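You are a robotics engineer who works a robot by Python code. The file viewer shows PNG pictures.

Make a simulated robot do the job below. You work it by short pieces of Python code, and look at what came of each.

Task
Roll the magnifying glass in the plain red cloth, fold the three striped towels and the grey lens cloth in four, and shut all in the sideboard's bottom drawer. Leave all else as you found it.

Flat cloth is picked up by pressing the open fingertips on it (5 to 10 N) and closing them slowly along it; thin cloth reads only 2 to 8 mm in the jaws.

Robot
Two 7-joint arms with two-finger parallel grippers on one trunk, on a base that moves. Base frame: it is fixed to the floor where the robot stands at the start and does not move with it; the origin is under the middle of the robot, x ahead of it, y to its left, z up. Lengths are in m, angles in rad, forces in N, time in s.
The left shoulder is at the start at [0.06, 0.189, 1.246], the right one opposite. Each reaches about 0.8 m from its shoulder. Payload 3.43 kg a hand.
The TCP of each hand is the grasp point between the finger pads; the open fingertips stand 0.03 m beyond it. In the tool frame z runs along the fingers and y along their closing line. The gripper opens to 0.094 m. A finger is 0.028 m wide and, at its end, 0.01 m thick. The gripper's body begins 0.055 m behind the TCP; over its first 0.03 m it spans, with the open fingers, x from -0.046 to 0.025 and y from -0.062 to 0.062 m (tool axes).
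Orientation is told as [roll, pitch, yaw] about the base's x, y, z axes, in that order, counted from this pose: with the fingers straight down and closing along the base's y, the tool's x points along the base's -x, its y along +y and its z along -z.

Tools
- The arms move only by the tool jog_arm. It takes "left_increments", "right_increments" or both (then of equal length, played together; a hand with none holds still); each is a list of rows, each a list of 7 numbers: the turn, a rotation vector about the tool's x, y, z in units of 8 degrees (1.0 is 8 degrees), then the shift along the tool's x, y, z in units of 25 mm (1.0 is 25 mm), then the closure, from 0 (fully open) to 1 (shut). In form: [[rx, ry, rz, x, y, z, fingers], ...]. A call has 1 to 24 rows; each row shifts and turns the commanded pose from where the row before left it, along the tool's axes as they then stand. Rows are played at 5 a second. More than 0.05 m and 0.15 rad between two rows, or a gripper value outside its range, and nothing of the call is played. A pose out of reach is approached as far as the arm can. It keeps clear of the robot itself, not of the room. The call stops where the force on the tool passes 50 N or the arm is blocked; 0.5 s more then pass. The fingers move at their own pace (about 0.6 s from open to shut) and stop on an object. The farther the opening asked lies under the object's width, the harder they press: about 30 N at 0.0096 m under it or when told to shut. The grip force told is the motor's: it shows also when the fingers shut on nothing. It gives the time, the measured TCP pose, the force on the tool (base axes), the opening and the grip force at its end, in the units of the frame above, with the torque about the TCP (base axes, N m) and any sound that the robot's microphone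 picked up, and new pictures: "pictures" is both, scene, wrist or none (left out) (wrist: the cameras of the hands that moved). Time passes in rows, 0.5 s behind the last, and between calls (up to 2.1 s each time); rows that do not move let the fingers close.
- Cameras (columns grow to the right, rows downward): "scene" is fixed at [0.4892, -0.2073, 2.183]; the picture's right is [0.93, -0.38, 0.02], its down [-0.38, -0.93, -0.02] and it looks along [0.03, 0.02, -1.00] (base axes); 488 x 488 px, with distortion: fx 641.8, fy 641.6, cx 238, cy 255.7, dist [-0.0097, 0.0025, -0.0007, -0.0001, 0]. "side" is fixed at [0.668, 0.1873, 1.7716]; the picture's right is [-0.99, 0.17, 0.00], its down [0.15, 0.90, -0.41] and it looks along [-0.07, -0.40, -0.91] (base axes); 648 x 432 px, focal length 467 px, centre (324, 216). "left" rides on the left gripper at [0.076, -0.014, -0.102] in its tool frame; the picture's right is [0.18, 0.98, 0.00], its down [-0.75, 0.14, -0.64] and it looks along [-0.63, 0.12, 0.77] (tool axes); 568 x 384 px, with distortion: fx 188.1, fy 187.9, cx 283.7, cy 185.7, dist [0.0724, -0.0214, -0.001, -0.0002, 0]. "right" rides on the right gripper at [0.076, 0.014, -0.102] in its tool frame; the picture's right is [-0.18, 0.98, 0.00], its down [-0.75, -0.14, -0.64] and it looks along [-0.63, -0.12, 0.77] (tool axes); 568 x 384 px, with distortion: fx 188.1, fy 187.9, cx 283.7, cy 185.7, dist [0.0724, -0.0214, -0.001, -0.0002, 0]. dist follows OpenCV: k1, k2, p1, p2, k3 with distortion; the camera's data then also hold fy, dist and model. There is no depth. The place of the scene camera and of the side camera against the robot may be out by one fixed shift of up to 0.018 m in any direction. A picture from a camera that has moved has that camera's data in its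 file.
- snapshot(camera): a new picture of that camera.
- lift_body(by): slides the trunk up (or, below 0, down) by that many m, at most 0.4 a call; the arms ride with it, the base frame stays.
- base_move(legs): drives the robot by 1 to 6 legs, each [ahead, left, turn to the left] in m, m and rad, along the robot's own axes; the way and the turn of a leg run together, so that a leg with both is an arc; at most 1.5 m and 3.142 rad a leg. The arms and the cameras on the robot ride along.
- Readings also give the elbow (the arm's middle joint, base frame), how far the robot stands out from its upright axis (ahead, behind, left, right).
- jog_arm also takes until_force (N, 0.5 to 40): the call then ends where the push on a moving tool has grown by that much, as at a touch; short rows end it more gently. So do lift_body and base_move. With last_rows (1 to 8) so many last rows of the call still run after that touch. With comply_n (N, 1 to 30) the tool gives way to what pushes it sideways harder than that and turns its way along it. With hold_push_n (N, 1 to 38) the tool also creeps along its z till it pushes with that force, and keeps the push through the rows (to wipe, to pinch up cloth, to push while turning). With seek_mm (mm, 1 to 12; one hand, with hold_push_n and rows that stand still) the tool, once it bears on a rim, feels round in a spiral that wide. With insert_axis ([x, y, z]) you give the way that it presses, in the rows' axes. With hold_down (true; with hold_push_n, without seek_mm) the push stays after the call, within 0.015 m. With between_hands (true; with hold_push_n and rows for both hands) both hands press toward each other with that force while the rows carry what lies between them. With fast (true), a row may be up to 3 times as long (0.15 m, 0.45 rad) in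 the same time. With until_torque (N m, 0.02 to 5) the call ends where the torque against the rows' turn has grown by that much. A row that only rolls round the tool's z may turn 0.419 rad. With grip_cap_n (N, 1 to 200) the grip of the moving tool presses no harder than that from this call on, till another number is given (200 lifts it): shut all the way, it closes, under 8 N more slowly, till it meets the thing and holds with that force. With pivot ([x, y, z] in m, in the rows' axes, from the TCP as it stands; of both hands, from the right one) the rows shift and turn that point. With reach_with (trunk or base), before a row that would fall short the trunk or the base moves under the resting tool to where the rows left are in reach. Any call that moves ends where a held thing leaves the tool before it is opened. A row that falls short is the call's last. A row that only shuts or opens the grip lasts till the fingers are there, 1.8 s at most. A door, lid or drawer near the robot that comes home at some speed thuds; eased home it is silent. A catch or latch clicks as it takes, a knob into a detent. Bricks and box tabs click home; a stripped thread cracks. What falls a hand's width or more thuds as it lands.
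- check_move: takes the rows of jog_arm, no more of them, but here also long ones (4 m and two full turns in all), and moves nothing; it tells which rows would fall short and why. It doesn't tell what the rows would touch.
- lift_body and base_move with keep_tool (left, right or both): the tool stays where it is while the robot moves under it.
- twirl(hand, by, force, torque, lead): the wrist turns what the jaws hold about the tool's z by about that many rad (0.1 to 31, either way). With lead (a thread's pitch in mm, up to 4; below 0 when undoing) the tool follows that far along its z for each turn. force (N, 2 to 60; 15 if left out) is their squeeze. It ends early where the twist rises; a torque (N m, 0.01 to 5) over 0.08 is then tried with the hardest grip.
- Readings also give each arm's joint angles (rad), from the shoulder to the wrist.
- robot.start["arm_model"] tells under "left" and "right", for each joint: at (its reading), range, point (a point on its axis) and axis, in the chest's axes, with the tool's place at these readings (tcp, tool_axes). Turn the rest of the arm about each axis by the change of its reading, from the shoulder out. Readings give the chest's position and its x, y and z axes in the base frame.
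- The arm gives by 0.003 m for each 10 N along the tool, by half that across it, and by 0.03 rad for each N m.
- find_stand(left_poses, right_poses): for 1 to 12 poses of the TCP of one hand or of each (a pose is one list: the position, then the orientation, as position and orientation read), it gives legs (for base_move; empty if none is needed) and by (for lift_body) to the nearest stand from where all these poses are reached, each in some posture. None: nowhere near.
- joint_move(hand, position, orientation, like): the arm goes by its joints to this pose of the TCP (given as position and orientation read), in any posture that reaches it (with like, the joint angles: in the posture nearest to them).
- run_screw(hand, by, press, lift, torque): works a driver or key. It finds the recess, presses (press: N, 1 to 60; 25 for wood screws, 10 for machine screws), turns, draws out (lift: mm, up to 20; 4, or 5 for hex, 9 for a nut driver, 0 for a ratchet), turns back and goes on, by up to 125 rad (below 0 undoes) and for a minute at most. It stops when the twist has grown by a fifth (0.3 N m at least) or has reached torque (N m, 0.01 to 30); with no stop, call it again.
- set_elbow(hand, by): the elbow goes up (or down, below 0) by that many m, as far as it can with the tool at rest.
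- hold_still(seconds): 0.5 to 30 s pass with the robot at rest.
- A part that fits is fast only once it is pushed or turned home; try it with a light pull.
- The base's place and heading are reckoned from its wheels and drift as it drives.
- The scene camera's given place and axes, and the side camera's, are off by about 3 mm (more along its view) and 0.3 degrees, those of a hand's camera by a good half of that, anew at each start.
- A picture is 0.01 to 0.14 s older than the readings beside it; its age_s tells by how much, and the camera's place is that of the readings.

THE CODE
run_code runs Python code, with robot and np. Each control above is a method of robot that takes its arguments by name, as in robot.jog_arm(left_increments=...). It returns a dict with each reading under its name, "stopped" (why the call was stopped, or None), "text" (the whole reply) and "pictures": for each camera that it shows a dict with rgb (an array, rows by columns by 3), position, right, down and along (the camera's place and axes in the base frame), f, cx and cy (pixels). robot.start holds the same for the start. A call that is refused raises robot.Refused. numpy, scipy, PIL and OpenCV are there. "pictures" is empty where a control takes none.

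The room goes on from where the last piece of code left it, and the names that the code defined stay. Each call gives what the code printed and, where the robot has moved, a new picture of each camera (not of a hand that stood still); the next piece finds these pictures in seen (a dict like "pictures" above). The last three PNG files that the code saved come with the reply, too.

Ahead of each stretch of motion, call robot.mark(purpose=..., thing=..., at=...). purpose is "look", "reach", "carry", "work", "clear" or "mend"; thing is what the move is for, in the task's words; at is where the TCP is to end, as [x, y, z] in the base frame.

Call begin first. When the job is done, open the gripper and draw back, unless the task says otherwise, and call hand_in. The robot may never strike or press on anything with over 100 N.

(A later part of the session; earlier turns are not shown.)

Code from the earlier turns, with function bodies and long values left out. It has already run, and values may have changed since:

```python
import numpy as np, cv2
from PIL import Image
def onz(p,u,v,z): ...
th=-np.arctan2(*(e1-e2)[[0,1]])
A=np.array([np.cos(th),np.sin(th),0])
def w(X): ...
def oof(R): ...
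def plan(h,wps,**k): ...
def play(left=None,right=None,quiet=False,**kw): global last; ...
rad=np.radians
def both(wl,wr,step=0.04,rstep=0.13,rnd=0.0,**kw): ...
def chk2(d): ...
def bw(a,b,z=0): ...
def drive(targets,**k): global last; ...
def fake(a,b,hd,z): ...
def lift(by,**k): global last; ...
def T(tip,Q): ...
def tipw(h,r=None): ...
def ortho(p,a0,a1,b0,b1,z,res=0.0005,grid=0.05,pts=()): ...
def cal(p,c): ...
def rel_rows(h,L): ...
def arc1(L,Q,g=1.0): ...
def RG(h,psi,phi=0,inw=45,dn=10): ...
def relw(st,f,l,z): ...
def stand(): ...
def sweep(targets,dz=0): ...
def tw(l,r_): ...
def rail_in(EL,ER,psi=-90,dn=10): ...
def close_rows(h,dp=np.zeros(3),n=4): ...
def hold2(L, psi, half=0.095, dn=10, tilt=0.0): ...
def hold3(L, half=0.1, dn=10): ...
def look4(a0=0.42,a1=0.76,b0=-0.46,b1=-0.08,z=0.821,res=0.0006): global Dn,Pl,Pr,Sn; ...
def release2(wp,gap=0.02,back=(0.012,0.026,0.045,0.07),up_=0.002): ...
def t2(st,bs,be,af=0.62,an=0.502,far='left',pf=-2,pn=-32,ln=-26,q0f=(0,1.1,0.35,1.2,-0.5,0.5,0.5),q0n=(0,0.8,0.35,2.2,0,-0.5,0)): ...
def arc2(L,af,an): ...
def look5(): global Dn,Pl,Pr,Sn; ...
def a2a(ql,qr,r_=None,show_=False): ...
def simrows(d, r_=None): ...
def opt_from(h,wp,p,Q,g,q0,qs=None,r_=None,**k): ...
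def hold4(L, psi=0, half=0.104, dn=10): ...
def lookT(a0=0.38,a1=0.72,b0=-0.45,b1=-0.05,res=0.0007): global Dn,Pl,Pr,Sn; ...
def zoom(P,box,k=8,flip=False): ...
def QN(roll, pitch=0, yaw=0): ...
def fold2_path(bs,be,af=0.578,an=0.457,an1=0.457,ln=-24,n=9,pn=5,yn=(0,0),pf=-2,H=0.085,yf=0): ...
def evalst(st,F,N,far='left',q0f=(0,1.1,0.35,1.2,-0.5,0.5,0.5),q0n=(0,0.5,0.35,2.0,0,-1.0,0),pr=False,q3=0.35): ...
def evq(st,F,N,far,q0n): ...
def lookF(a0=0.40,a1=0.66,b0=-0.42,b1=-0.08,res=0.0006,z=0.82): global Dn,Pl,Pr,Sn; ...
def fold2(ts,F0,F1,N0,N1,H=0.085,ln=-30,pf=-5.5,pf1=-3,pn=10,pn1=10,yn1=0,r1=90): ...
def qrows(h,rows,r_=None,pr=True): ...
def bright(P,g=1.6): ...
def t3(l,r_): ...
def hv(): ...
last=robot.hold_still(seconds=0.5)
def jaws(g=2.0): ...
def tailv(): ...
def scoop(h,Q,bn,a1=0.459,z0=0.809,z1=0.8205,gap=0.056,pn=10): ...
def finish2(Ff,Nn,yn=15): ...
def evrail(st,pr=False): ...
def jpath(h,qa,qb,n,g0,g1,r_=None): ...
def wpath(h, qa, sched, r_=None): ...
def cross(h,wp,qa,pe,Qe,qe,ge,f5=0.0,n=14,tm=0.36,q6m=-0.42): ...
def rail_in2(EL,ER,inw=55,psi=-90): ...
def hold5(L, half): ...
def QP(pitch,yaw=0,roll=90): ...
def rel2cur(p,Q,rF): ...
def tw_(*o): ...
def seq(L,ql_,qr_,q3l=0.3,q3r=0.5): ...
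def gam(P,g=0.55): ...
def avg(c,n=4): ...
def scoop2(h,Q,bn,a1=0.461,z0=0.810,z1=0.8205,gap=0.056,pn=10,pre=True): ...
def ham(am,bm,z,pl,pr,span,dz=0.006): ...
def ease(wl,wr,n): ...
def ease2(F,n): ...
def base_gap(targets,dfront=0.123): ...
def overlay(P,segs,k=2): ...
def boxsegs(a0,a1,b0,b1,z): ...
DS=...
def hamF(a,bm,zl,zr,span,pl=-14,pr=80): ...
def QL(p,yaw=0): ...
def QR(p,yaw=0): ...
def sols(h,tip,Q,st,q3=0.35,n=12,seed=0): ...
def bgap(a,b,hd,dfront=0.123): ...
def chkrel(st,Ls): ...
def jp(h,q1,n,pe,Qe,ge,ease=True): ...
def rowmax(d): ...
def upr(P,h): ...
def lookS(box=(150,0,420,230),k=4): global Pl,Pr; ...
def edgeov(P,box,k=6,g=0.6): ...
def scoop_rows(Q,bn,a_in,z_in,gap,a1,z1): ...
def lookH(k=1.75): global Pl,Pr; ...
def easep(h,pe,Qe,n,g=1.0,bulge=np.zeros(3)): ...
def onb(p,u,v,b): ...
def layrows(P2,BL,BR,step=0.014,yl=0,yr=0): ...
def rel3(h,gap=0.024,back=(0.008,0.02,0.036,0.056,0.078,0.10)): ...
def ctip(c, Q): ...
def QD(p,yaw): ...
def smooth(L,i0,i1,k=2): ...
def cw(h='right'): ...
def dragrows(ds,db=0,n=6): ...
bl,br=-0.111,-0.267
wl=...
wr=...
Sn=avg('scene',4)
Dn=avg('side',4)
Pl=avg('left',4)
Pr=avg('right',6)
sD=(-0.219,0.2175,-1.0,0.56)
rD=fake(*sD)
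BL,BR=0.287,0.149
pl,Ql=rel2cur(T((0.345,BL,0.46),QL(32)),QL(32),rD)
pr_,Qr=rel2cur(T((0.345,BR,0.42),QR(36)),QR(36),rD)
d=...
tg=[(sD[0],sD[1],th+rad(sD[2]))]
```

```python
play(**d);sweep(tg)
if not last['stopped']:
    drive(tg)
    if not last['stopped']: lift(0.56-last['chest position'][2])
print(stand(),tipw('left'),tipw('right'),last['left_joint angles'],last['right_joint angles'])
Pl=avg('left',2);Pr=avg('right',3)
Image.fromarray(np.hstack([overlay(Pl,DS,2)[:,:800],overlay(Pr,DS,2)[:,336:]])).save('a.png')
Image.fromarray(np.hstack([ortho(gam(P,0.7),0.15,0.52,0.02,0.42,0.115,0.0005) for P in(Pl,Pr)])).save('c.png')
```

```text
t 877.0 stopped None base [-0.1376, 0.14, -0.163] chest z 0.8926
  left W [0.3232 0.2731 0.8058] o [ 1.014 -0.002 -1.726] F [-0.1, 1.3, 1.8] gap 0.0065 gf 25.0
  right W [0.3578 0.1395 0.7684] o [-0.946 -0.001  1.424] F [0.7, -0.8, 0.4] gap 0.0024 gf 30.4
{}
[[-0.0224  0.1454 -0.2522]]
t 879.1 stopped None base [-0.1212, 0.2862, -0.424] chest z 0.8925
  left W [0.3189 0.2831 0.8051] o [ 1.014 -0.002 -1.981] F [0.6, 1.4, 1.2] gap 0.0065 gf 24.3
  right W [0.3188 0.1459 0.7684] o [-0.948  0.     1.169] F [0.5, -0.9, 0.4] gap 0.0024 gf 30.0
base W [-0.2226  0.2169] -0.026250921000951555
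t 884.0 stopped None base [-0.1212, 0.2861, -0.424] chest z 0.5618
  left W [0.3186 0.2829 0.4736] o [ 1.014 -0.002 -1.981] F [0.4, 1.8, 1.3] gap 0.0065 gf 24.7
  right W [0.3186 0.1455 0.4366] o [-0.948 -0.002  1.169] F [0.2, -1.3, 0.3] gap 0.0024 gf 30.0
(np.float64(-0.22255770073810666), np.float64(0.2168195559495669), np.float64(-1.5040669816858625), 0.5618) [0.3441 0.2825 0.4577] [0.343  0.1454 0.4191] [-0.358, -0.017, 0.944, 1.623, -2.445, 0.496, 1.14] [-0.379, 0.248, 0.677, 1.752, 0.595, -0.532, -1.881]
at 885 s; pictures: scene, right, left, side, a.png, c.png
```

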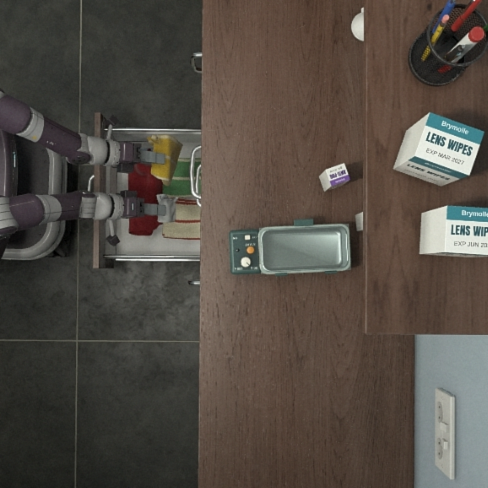

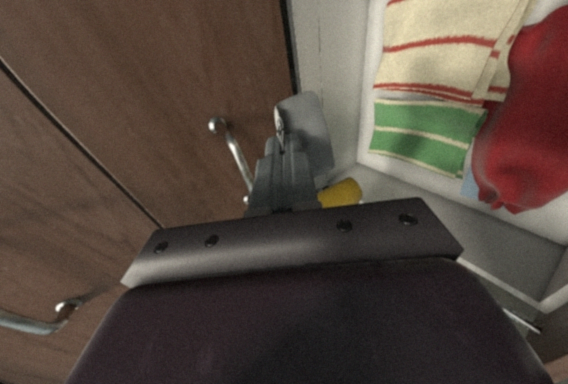

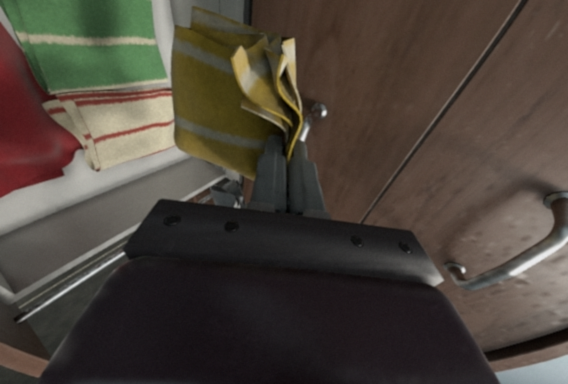

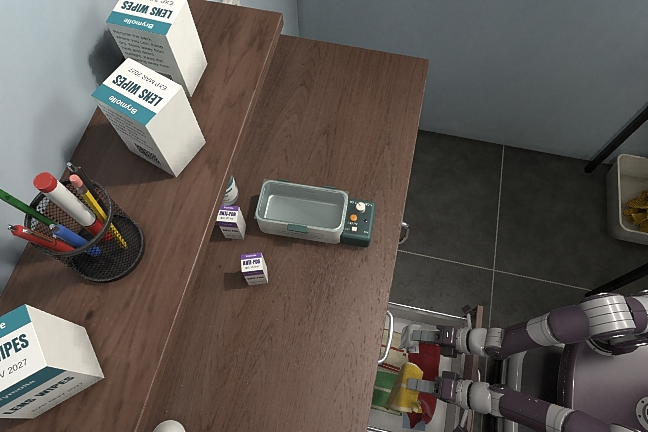

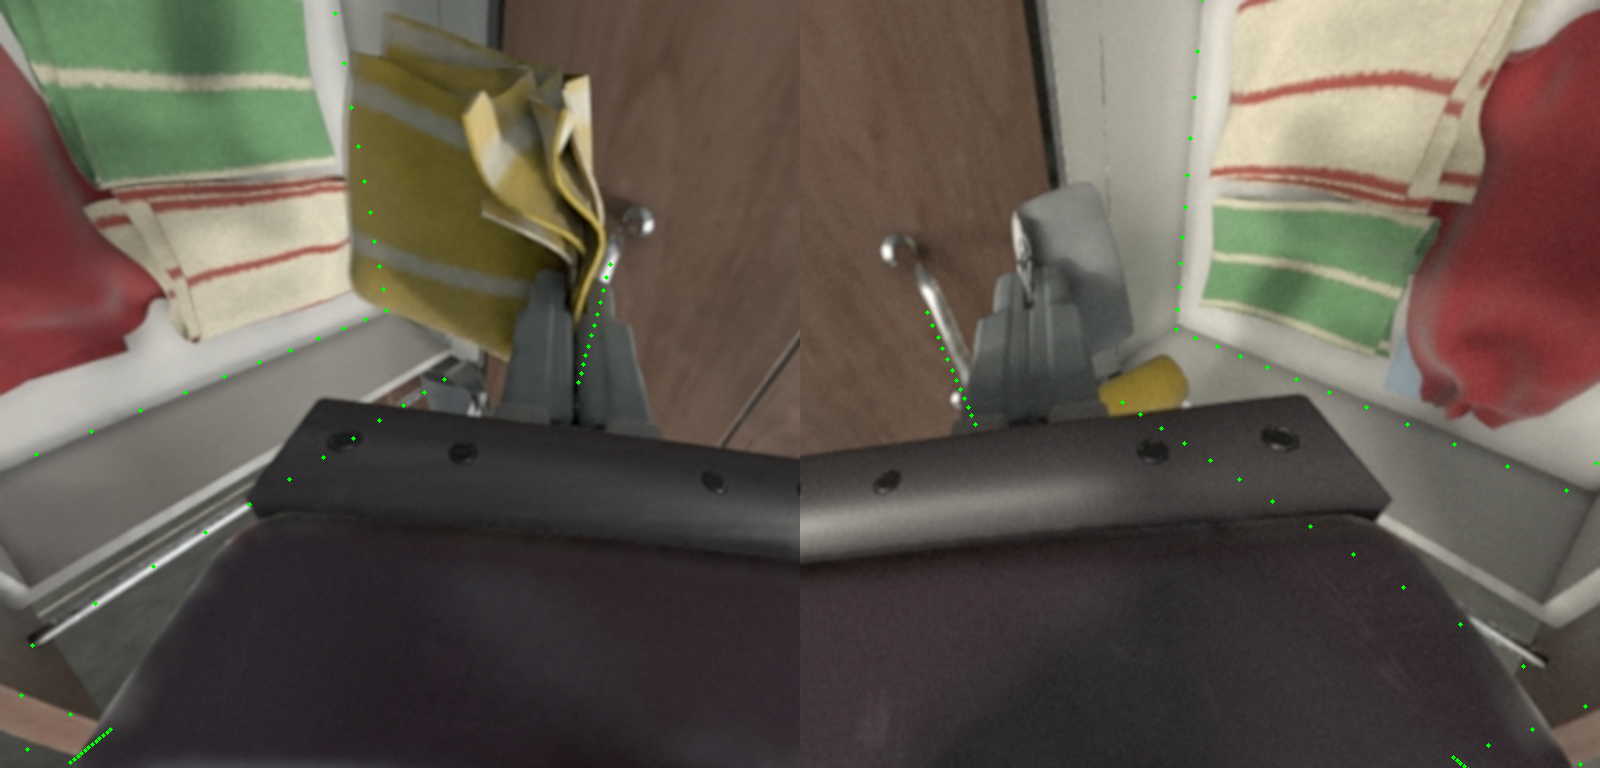

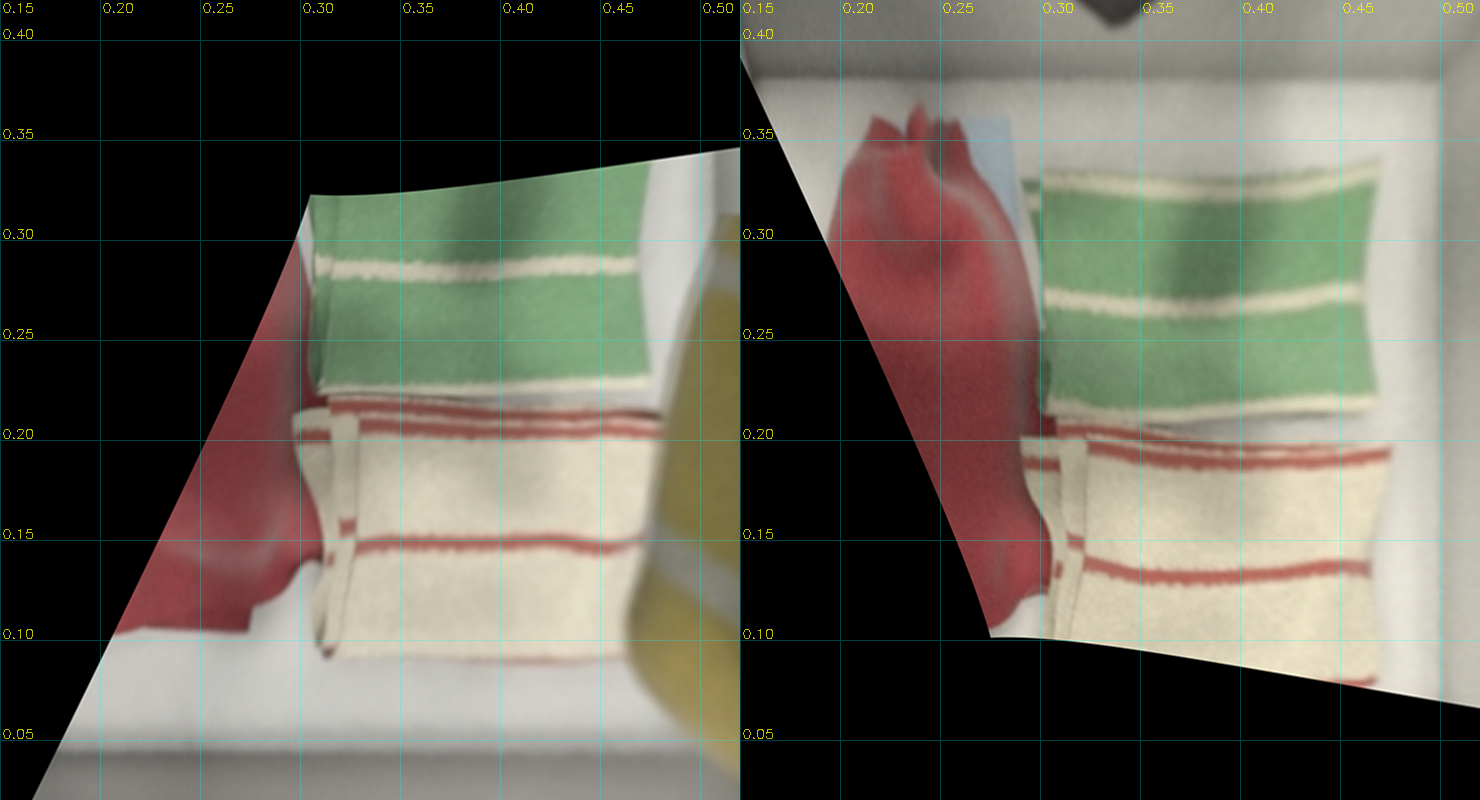

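```python
BL,BR=0.287,0.147
PLa=[(0.355,0.37,35),(0.39,0.305,37),(0.43,0.278,37),(0.447,0.267,37)]
PRa=[(0.355,0.345,40),(0.39,0.27,47),(0.42,0.215,52),(0.428,0.193,54)]
def pair(PL,PR,**k): return both([(T((a,BL,z),QL(p)),QL(p),1) for a,z,p in PL],[(T((a,BR,z),QR(p)),QR(p),1) for a,z,p in PR],**k)
d=pair(PLa,PRa,step=0.022,rnd=0.03);print(rowmax(d));simrows(d)
if chk2(d): play(**d)
print(last['left_joint angles'],last['right_joint angles']);lookH()
```

```text
{'left': (np.float64(0.013), np.float64(0.021)), 'right': (np.float64(0.033), np.float64(0.022))}
arm gaps [0.032 0.032 0.033 0.033 0.034 0.034 0.035 0.035 0.036 0.036 0.036] 
hand gaps [0.04 0.04 0.04 0.04 0.04 0.04 0.04 0.04 0.04 0.04 0.04] 
 {'rsb': 0.041, 'rdwr': 0.032} [-0.26  0.8   0.85  0.96 -2.6   0.44  1.24] [-0.27  1.22  0.22  1.19  0.94 -0.18 -2.3 ]
11 every row is in reach
t 887.6 stopped None base [-0.1212, 0.2861, -0.424] chest z 0.5621
  left W [0.4225 0.2874 0.2835] o [ 0.927  0.    -1.969] F [0.3, 1.7, 1.8] gap 0.0065 gf 24.5
  right W [0.4099 0.1474 0.2161] o [-0.627  0.     1.175] F [-0.1, -0.8, -0.4] gap 0.0024 gf 30.0
[-0.255, 0.775, 0.902, 0.937, -2.599, 0.44, 1.241] [-0.279, 1.203, 0.244, 1.194, 0.923, -0.187, -2.279]
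[0.4465 0.2874 0.2655] [0.4275 0.1474 0.1918]
at 889 s; pictures: scene, right, left, side, a.png
```

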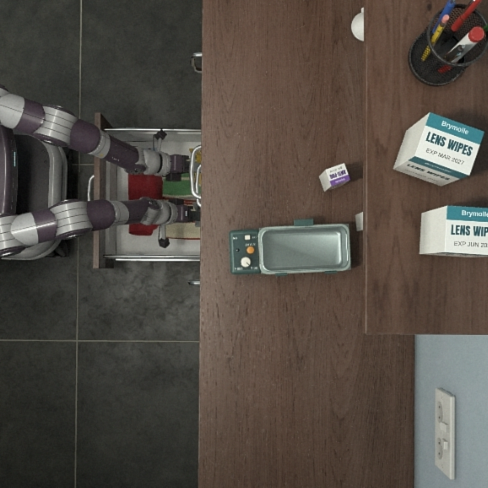

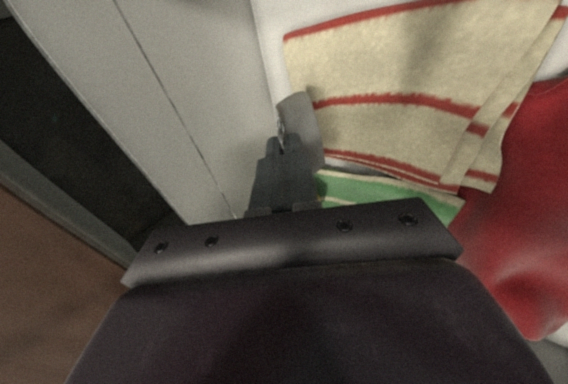

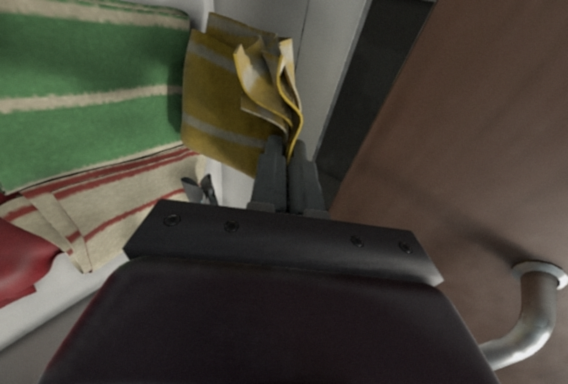

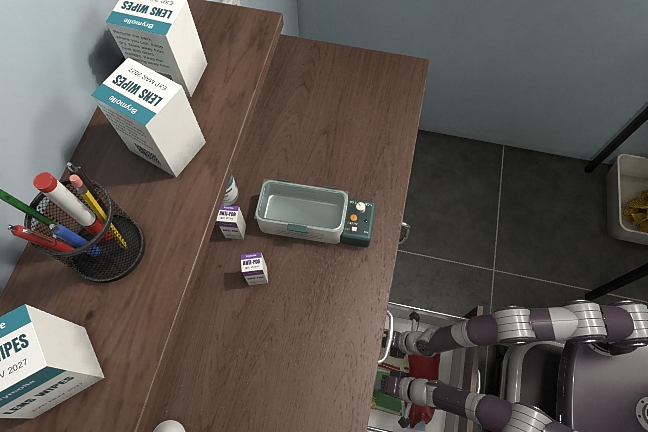

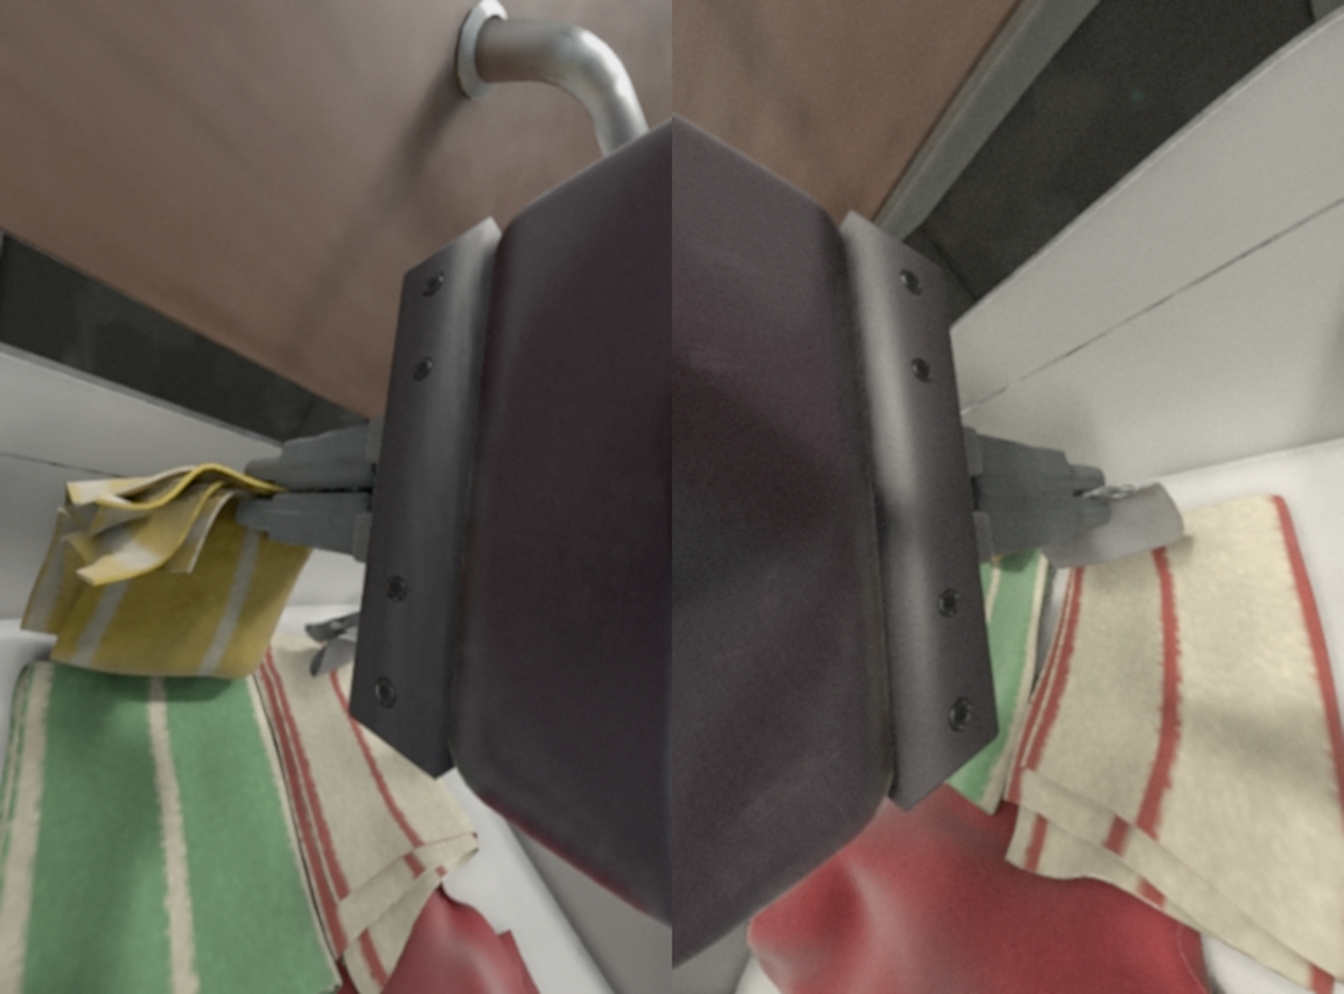

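```python
PLb=[(0.446,0.252,38),(0.426,0.238,41),(0.388,0.213,48),(0.356,0.18,56),(0.336,0.15,62),(0.330,0.136,64)]
PRb=[(0.425,0.176,54),(0.412,0.162,55),(0.387,0.149,56),(0.367,0.135,57),(0.360,0.129,57)]
d=pair(PLb,PRb,step=0.014,rnd=0.012);print(rowmax(d));simrows(d)
print(qrows('left',d['left'],pr=False)[:,4:].round(2).T,qrows('right',d['right'],pr=False)[:,4:].round(2).T)
if chk2(d): play(**d,until_force=8)
print(last['left_joint angles'],last['right_joint angles']);lookH()
```

```text
{'left': (np.float64(0.047), np.float64(0.014)), 'right': (np.float64(0.008), np.float64(0.008))}
arm gaps [0.035 0.036 0.036 0.037 0.037 0.036 0.036 0.036 0.035 0.034 0.033 0.032] 
hand gaps [0.04 0.04 0.04 0.04 0.04 0.04 0.04 0.04 0.04 0.04 0.04 0.04] 
 {'ldfront': 0.032, 'ldwl': 0.006, 'rsb': 0.042, 'rdfront': 0.029, 'rdwr': 0.002} [-0.28  1.    0.7   1.13 -2.31  0.18  1.02] [-0.31  1.14  0.59  1.09  0.6  -0.28 -1.91]
[[-2.6  -2.58 -2.58 -2.57 -2.55 -2.54 -2.52 -2.49 -2.46 -2.43 -2.39 -2.35
  -2.31]
 [ 0.44  0.43  0.41  0.4   0.38  0.36  0.34  0.31  0.28  0.25  0.22  0.2
   0.18]
 [ 1.24  1.23  1.23  1.23  1.22  1.22  1.2   1.18  1.16  1.13  1.09  1.05
   1.02]] [[ 0.92  0.9   0.87  0.85  0.83  0.8   0.76  0.73  0.7   0.67  0.65  0.63
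   0.6 ]
 [-0.19 -0.19 -0.2  -0.2  -0.2  -0.21 -0.22 -0.23 -0.24 -0.24 -0.25 -0.26
  -0.28]
 [-2.28 -2.26 -2.22 -2.2  -2.18 -2.14 -2.1  -2.06 -2.03 -2.   -1.97 -1.94
  -1.91]]
12 every row is in reach
t 896.0 stopped None base [-0.1212, 0.2861, -0.424] chest z 0.5621
  left W [0.3175 0.2865 0.1631] o [ 0.452 -0.001 -1.969] F [0.4, 1.2, 0.9] gap 0.0065 gf 24.6
  right W [0.3441 0.1465 0.1552] o [-0.576  0.     1.175] F [-0.2, -0.5, 0.2] gap 0.0024 gf 30.1
[-0.276, 0.977, 0.735, 1.108, -2.297, 0.171, 1.004] [-0.312, 1.134, 0.569, 1.117, 0.592, -0.283, -1.901]
[0.3306 0.2865 0.1361] [0.3604 0.1466 0.13  ]
at 896 s; pictures: scene, right, left, side, a.png
```

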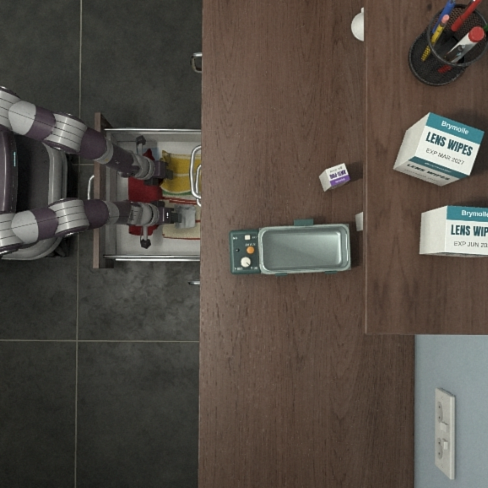

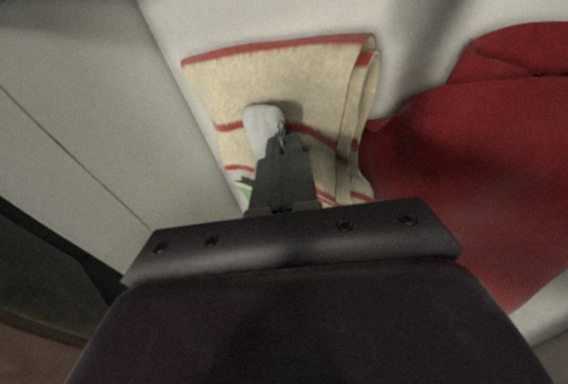

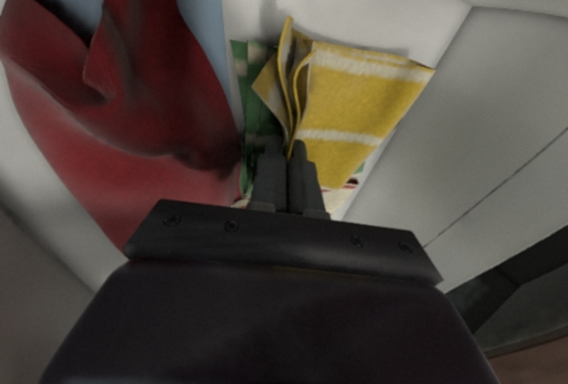

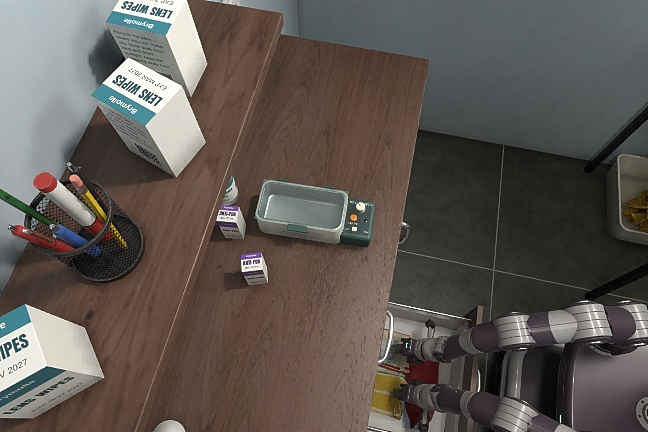

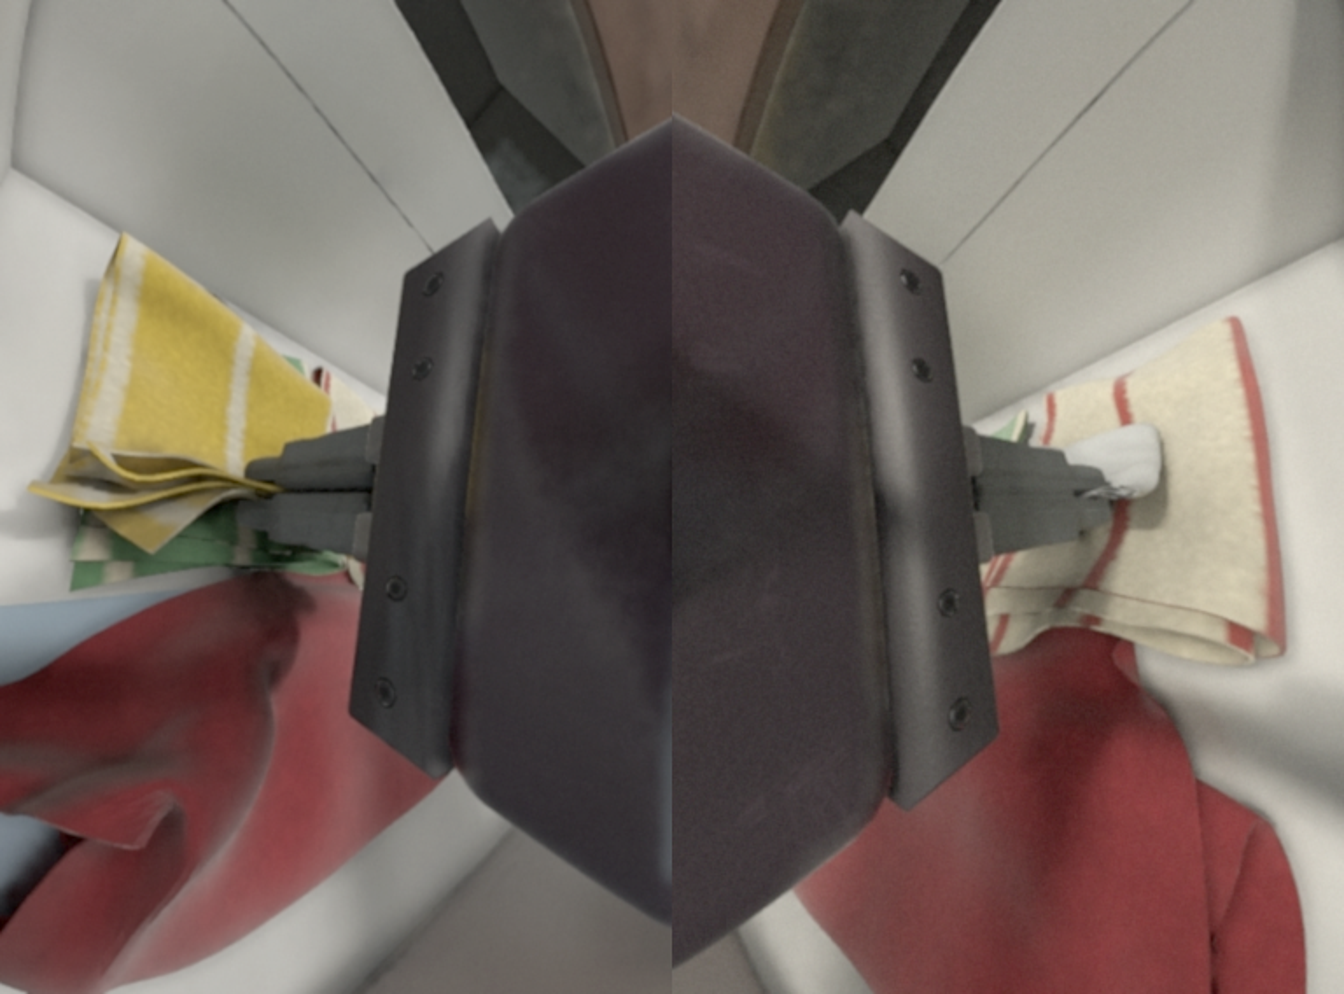

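```python
robot.mark(purpose='clear',thing='yellow towel and grey lens cloth',at=[float(x) for x in bw(0.29,0.22,0.25)])
d=dict(left=rel_rows('left',rel3('left',0.026)),right=rel_rows('right',rel3('right',0.018)))
simrows(d)
if chk2(d): play(**d)
lookH()
Image.fromarray(np.hstack([ortho(gam(P,0.7),0.15,0.52,0.02,0.42,0.122,0.0005) for P in(Pl,Pr)])).save('c.png')
```

```text
arm gaps [0.032 0.032 0.032 0.032 0.032 0.033 0.033 0.033] 
hand gaps [0.041 0.041 0.041 0.041 0.041 0.041 0.041 0.042] 
 {'ldfront': 0.034, 'ldwl': 0.006, 'rdfront': 0.026, 'rdwr': 0.001} [-0.31  0.55  0.76  1.51 -2.24  0.18  0.98] [-0.35  0.67  0.71  1.5   0.55 -0.34 -1.82]
8 every row is in reach
t 898.5 stopped None base [-0.1212, 0.2861, -0.424] chest z 0.5612
  left W [0.273  0.2862 0.2735] o [ 0.452 -0.001 -1.969] F [0.1, 1.3, 0.5] gap 0.0264 gf 0.0
  right W [0.2894 0.1463 0.2582] o [-0.574  0.     1.174] F [-0.3, -0.4, 0.0] gap 0.0175 gf 0.1
[0.2861 0.2861 0.2465] [0.3057 0.1463 0.233 ]
at 898 s; pictures: scene, right, left, side, a.png, c.png
```

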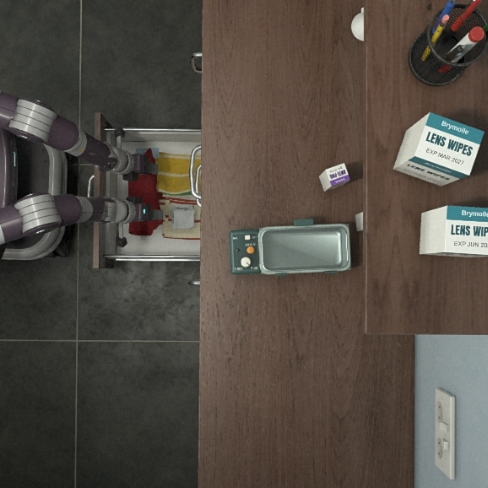

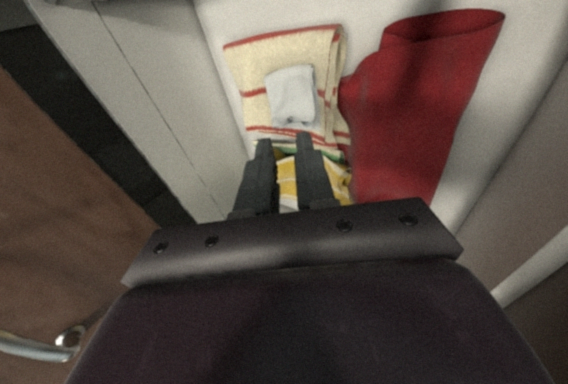

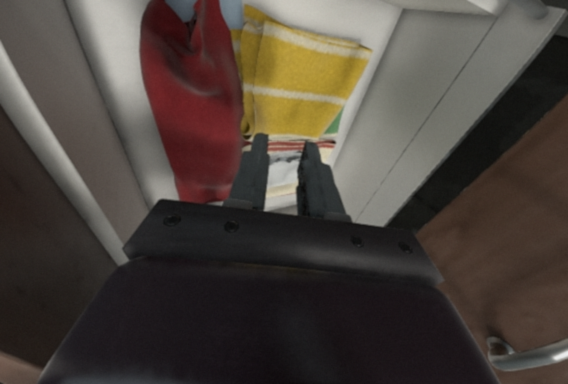

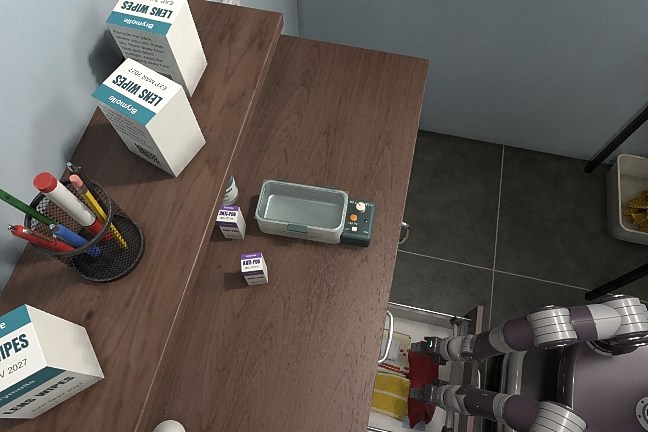

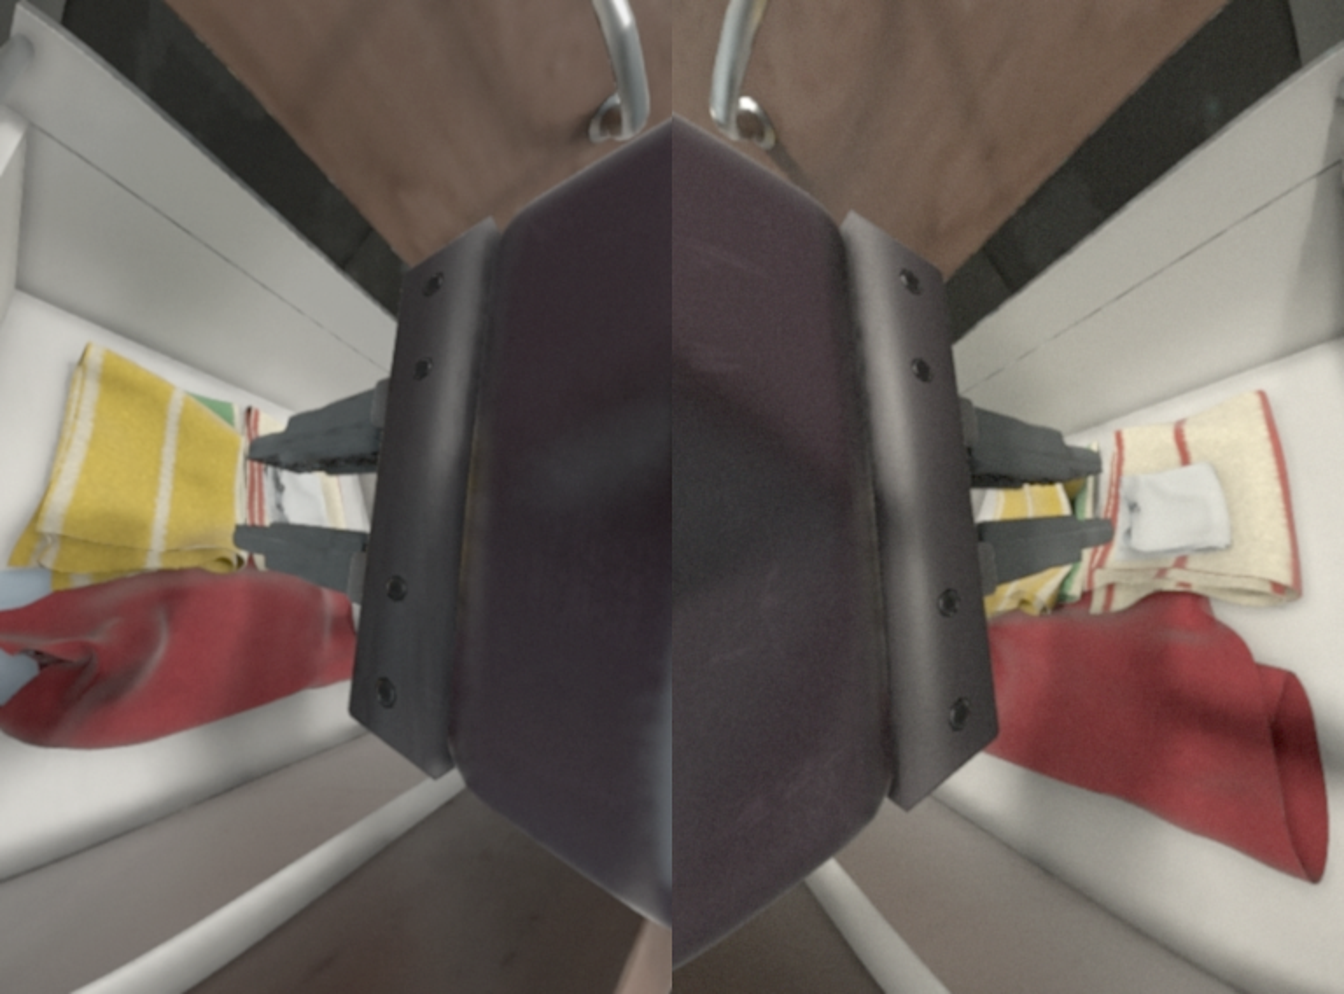

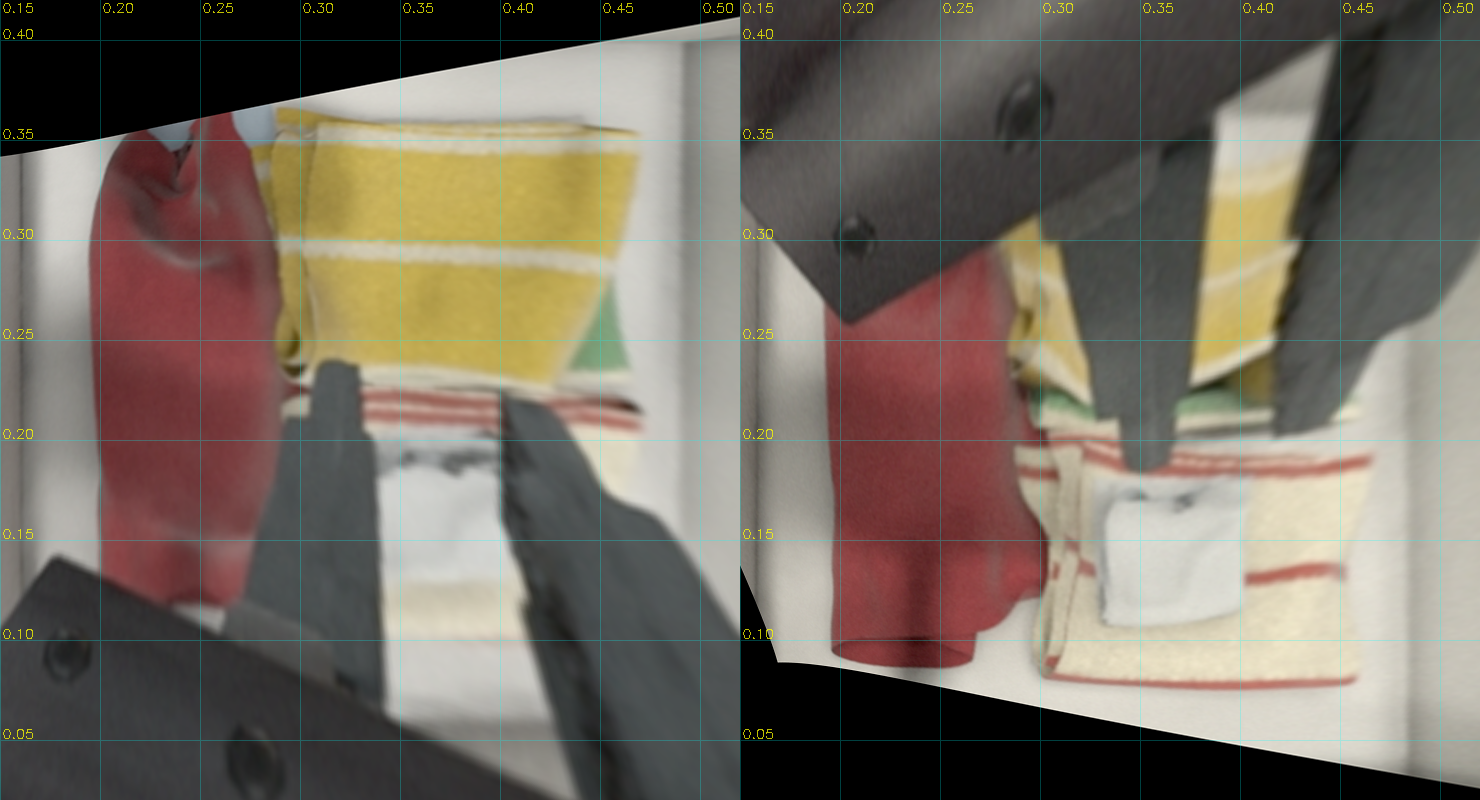

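```python
Pl=avg('left',6);Pr=avg('right',8);Sn=avg('scene',4);Dn=avg('side',4)
Image.fromarray(np.hstack([zoom(gam(Pl,0.7),(225,0,385,170),5),zoom(gam(Pr,0.6),(240,120,365,226),8)[:848].repeat(1,0)[:848] if False else np.pad(zoom(gam(Pr,0.6),(240,120,365,226),8),((0,2),(0,0),(0,0)))])).save('a.png')
Image.fromarray(np.hstack([zoom(gam(Sn,0.8),(140,135,210,245),8),zoom(gam(Dn,0.8),(360,322,440,432),8)])).save('c.png')
```

```text
at 898 s; pictures: a.png, c.png
```

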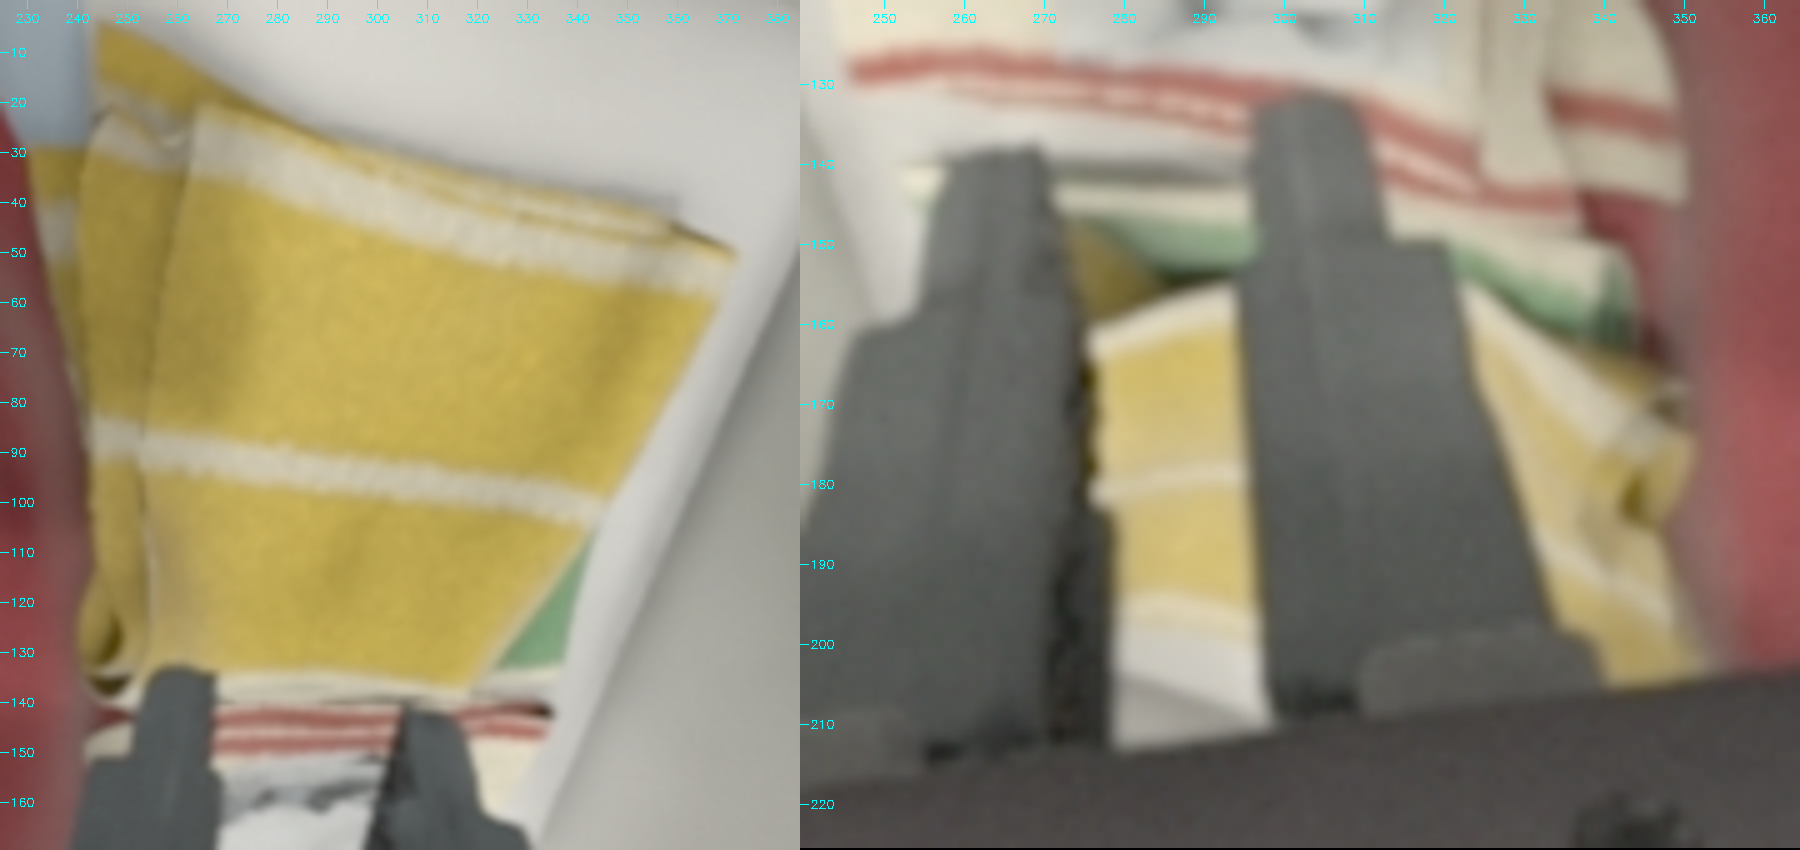

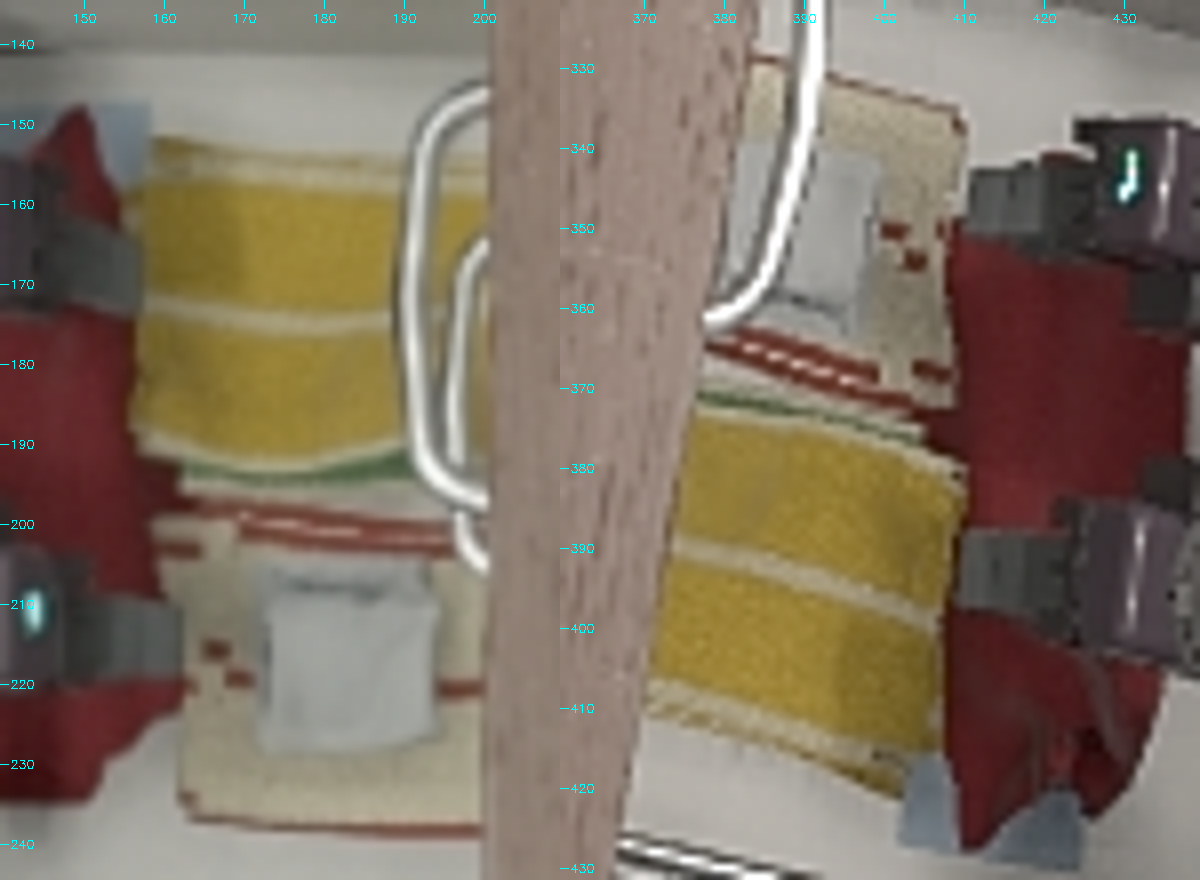

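```python
tw_((Pl,319,137),(Pr,276,163))
tw_((Pl,345,101),(Pr,276,181))
tw_((Pl,337,136),(Pr,253,142))
tw_((Pl,334,142),(Pr,245.5,129))
for uv in((272,147),(277,148),(286,155.5),(294,155.5),(285,141),(323,156)):print(uv,[w(onz(Pr,*uv,z)).round(3) for z in(0.115,0.125,0.14)])
print(w(Pr['position']),w(Pl['position']))
Sn=cal(Sn,'scene');Dn=cal(Dn,'side')
Image.fromarray(np.hstack([ortho(gam(P,0.8),0.26,0.50,0.14,0.40,0.125,0.0005) for P in(Sn,Dn,Pl,Pr)])).save('c.png')
```

```text
[0.407 0.239 0.138] [0.0041, 0.0041]
[0.432 0.293 0.131] [0.0094, 0.0094]
[0.475 0.223 0.111] [0.0032, 0.0032]
[0.49  0.203 0.1  ] [0.0005, 0.0005]
(272, 147) [array([0.423, 0.223, 0.115]), array([0.414, 0.216, 0.125]), array([0.4  , 0.206, 0.14 ])]
(277, 148) [array([0.412, 0.223, 0.115]), array([0.403, 0.216, 0.125]), array([0.39 , 0.206, 0.14 ])]
(286, 155.5) [array([0.396, 0.236, 0.115]), array([0.388, 0.228, 0.125]), array([0.376, 0.217, 0.14 ])]
(294, 155.5) [array([0.38 , 0.233, 0.115]), array([0.372, 0.225, 0.125]), array([0.362, 0.214, 0.14 ])]
(285, 141) [array([0.392, 0.208, 0.115]), array([0.384, 0.202, 0.125]), array([0.373, 0.192, 0.14 ])]
(323, 156) [array([0.328, 0.225, 0.115]), array([0.323, 0.218, 0.125]), array([0.316, 0.207, 0.14 ])]
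[0.2209 0.0704 0.3356] [0.215  0.362  0.3597]
at 898 s; pictures: c.png
```

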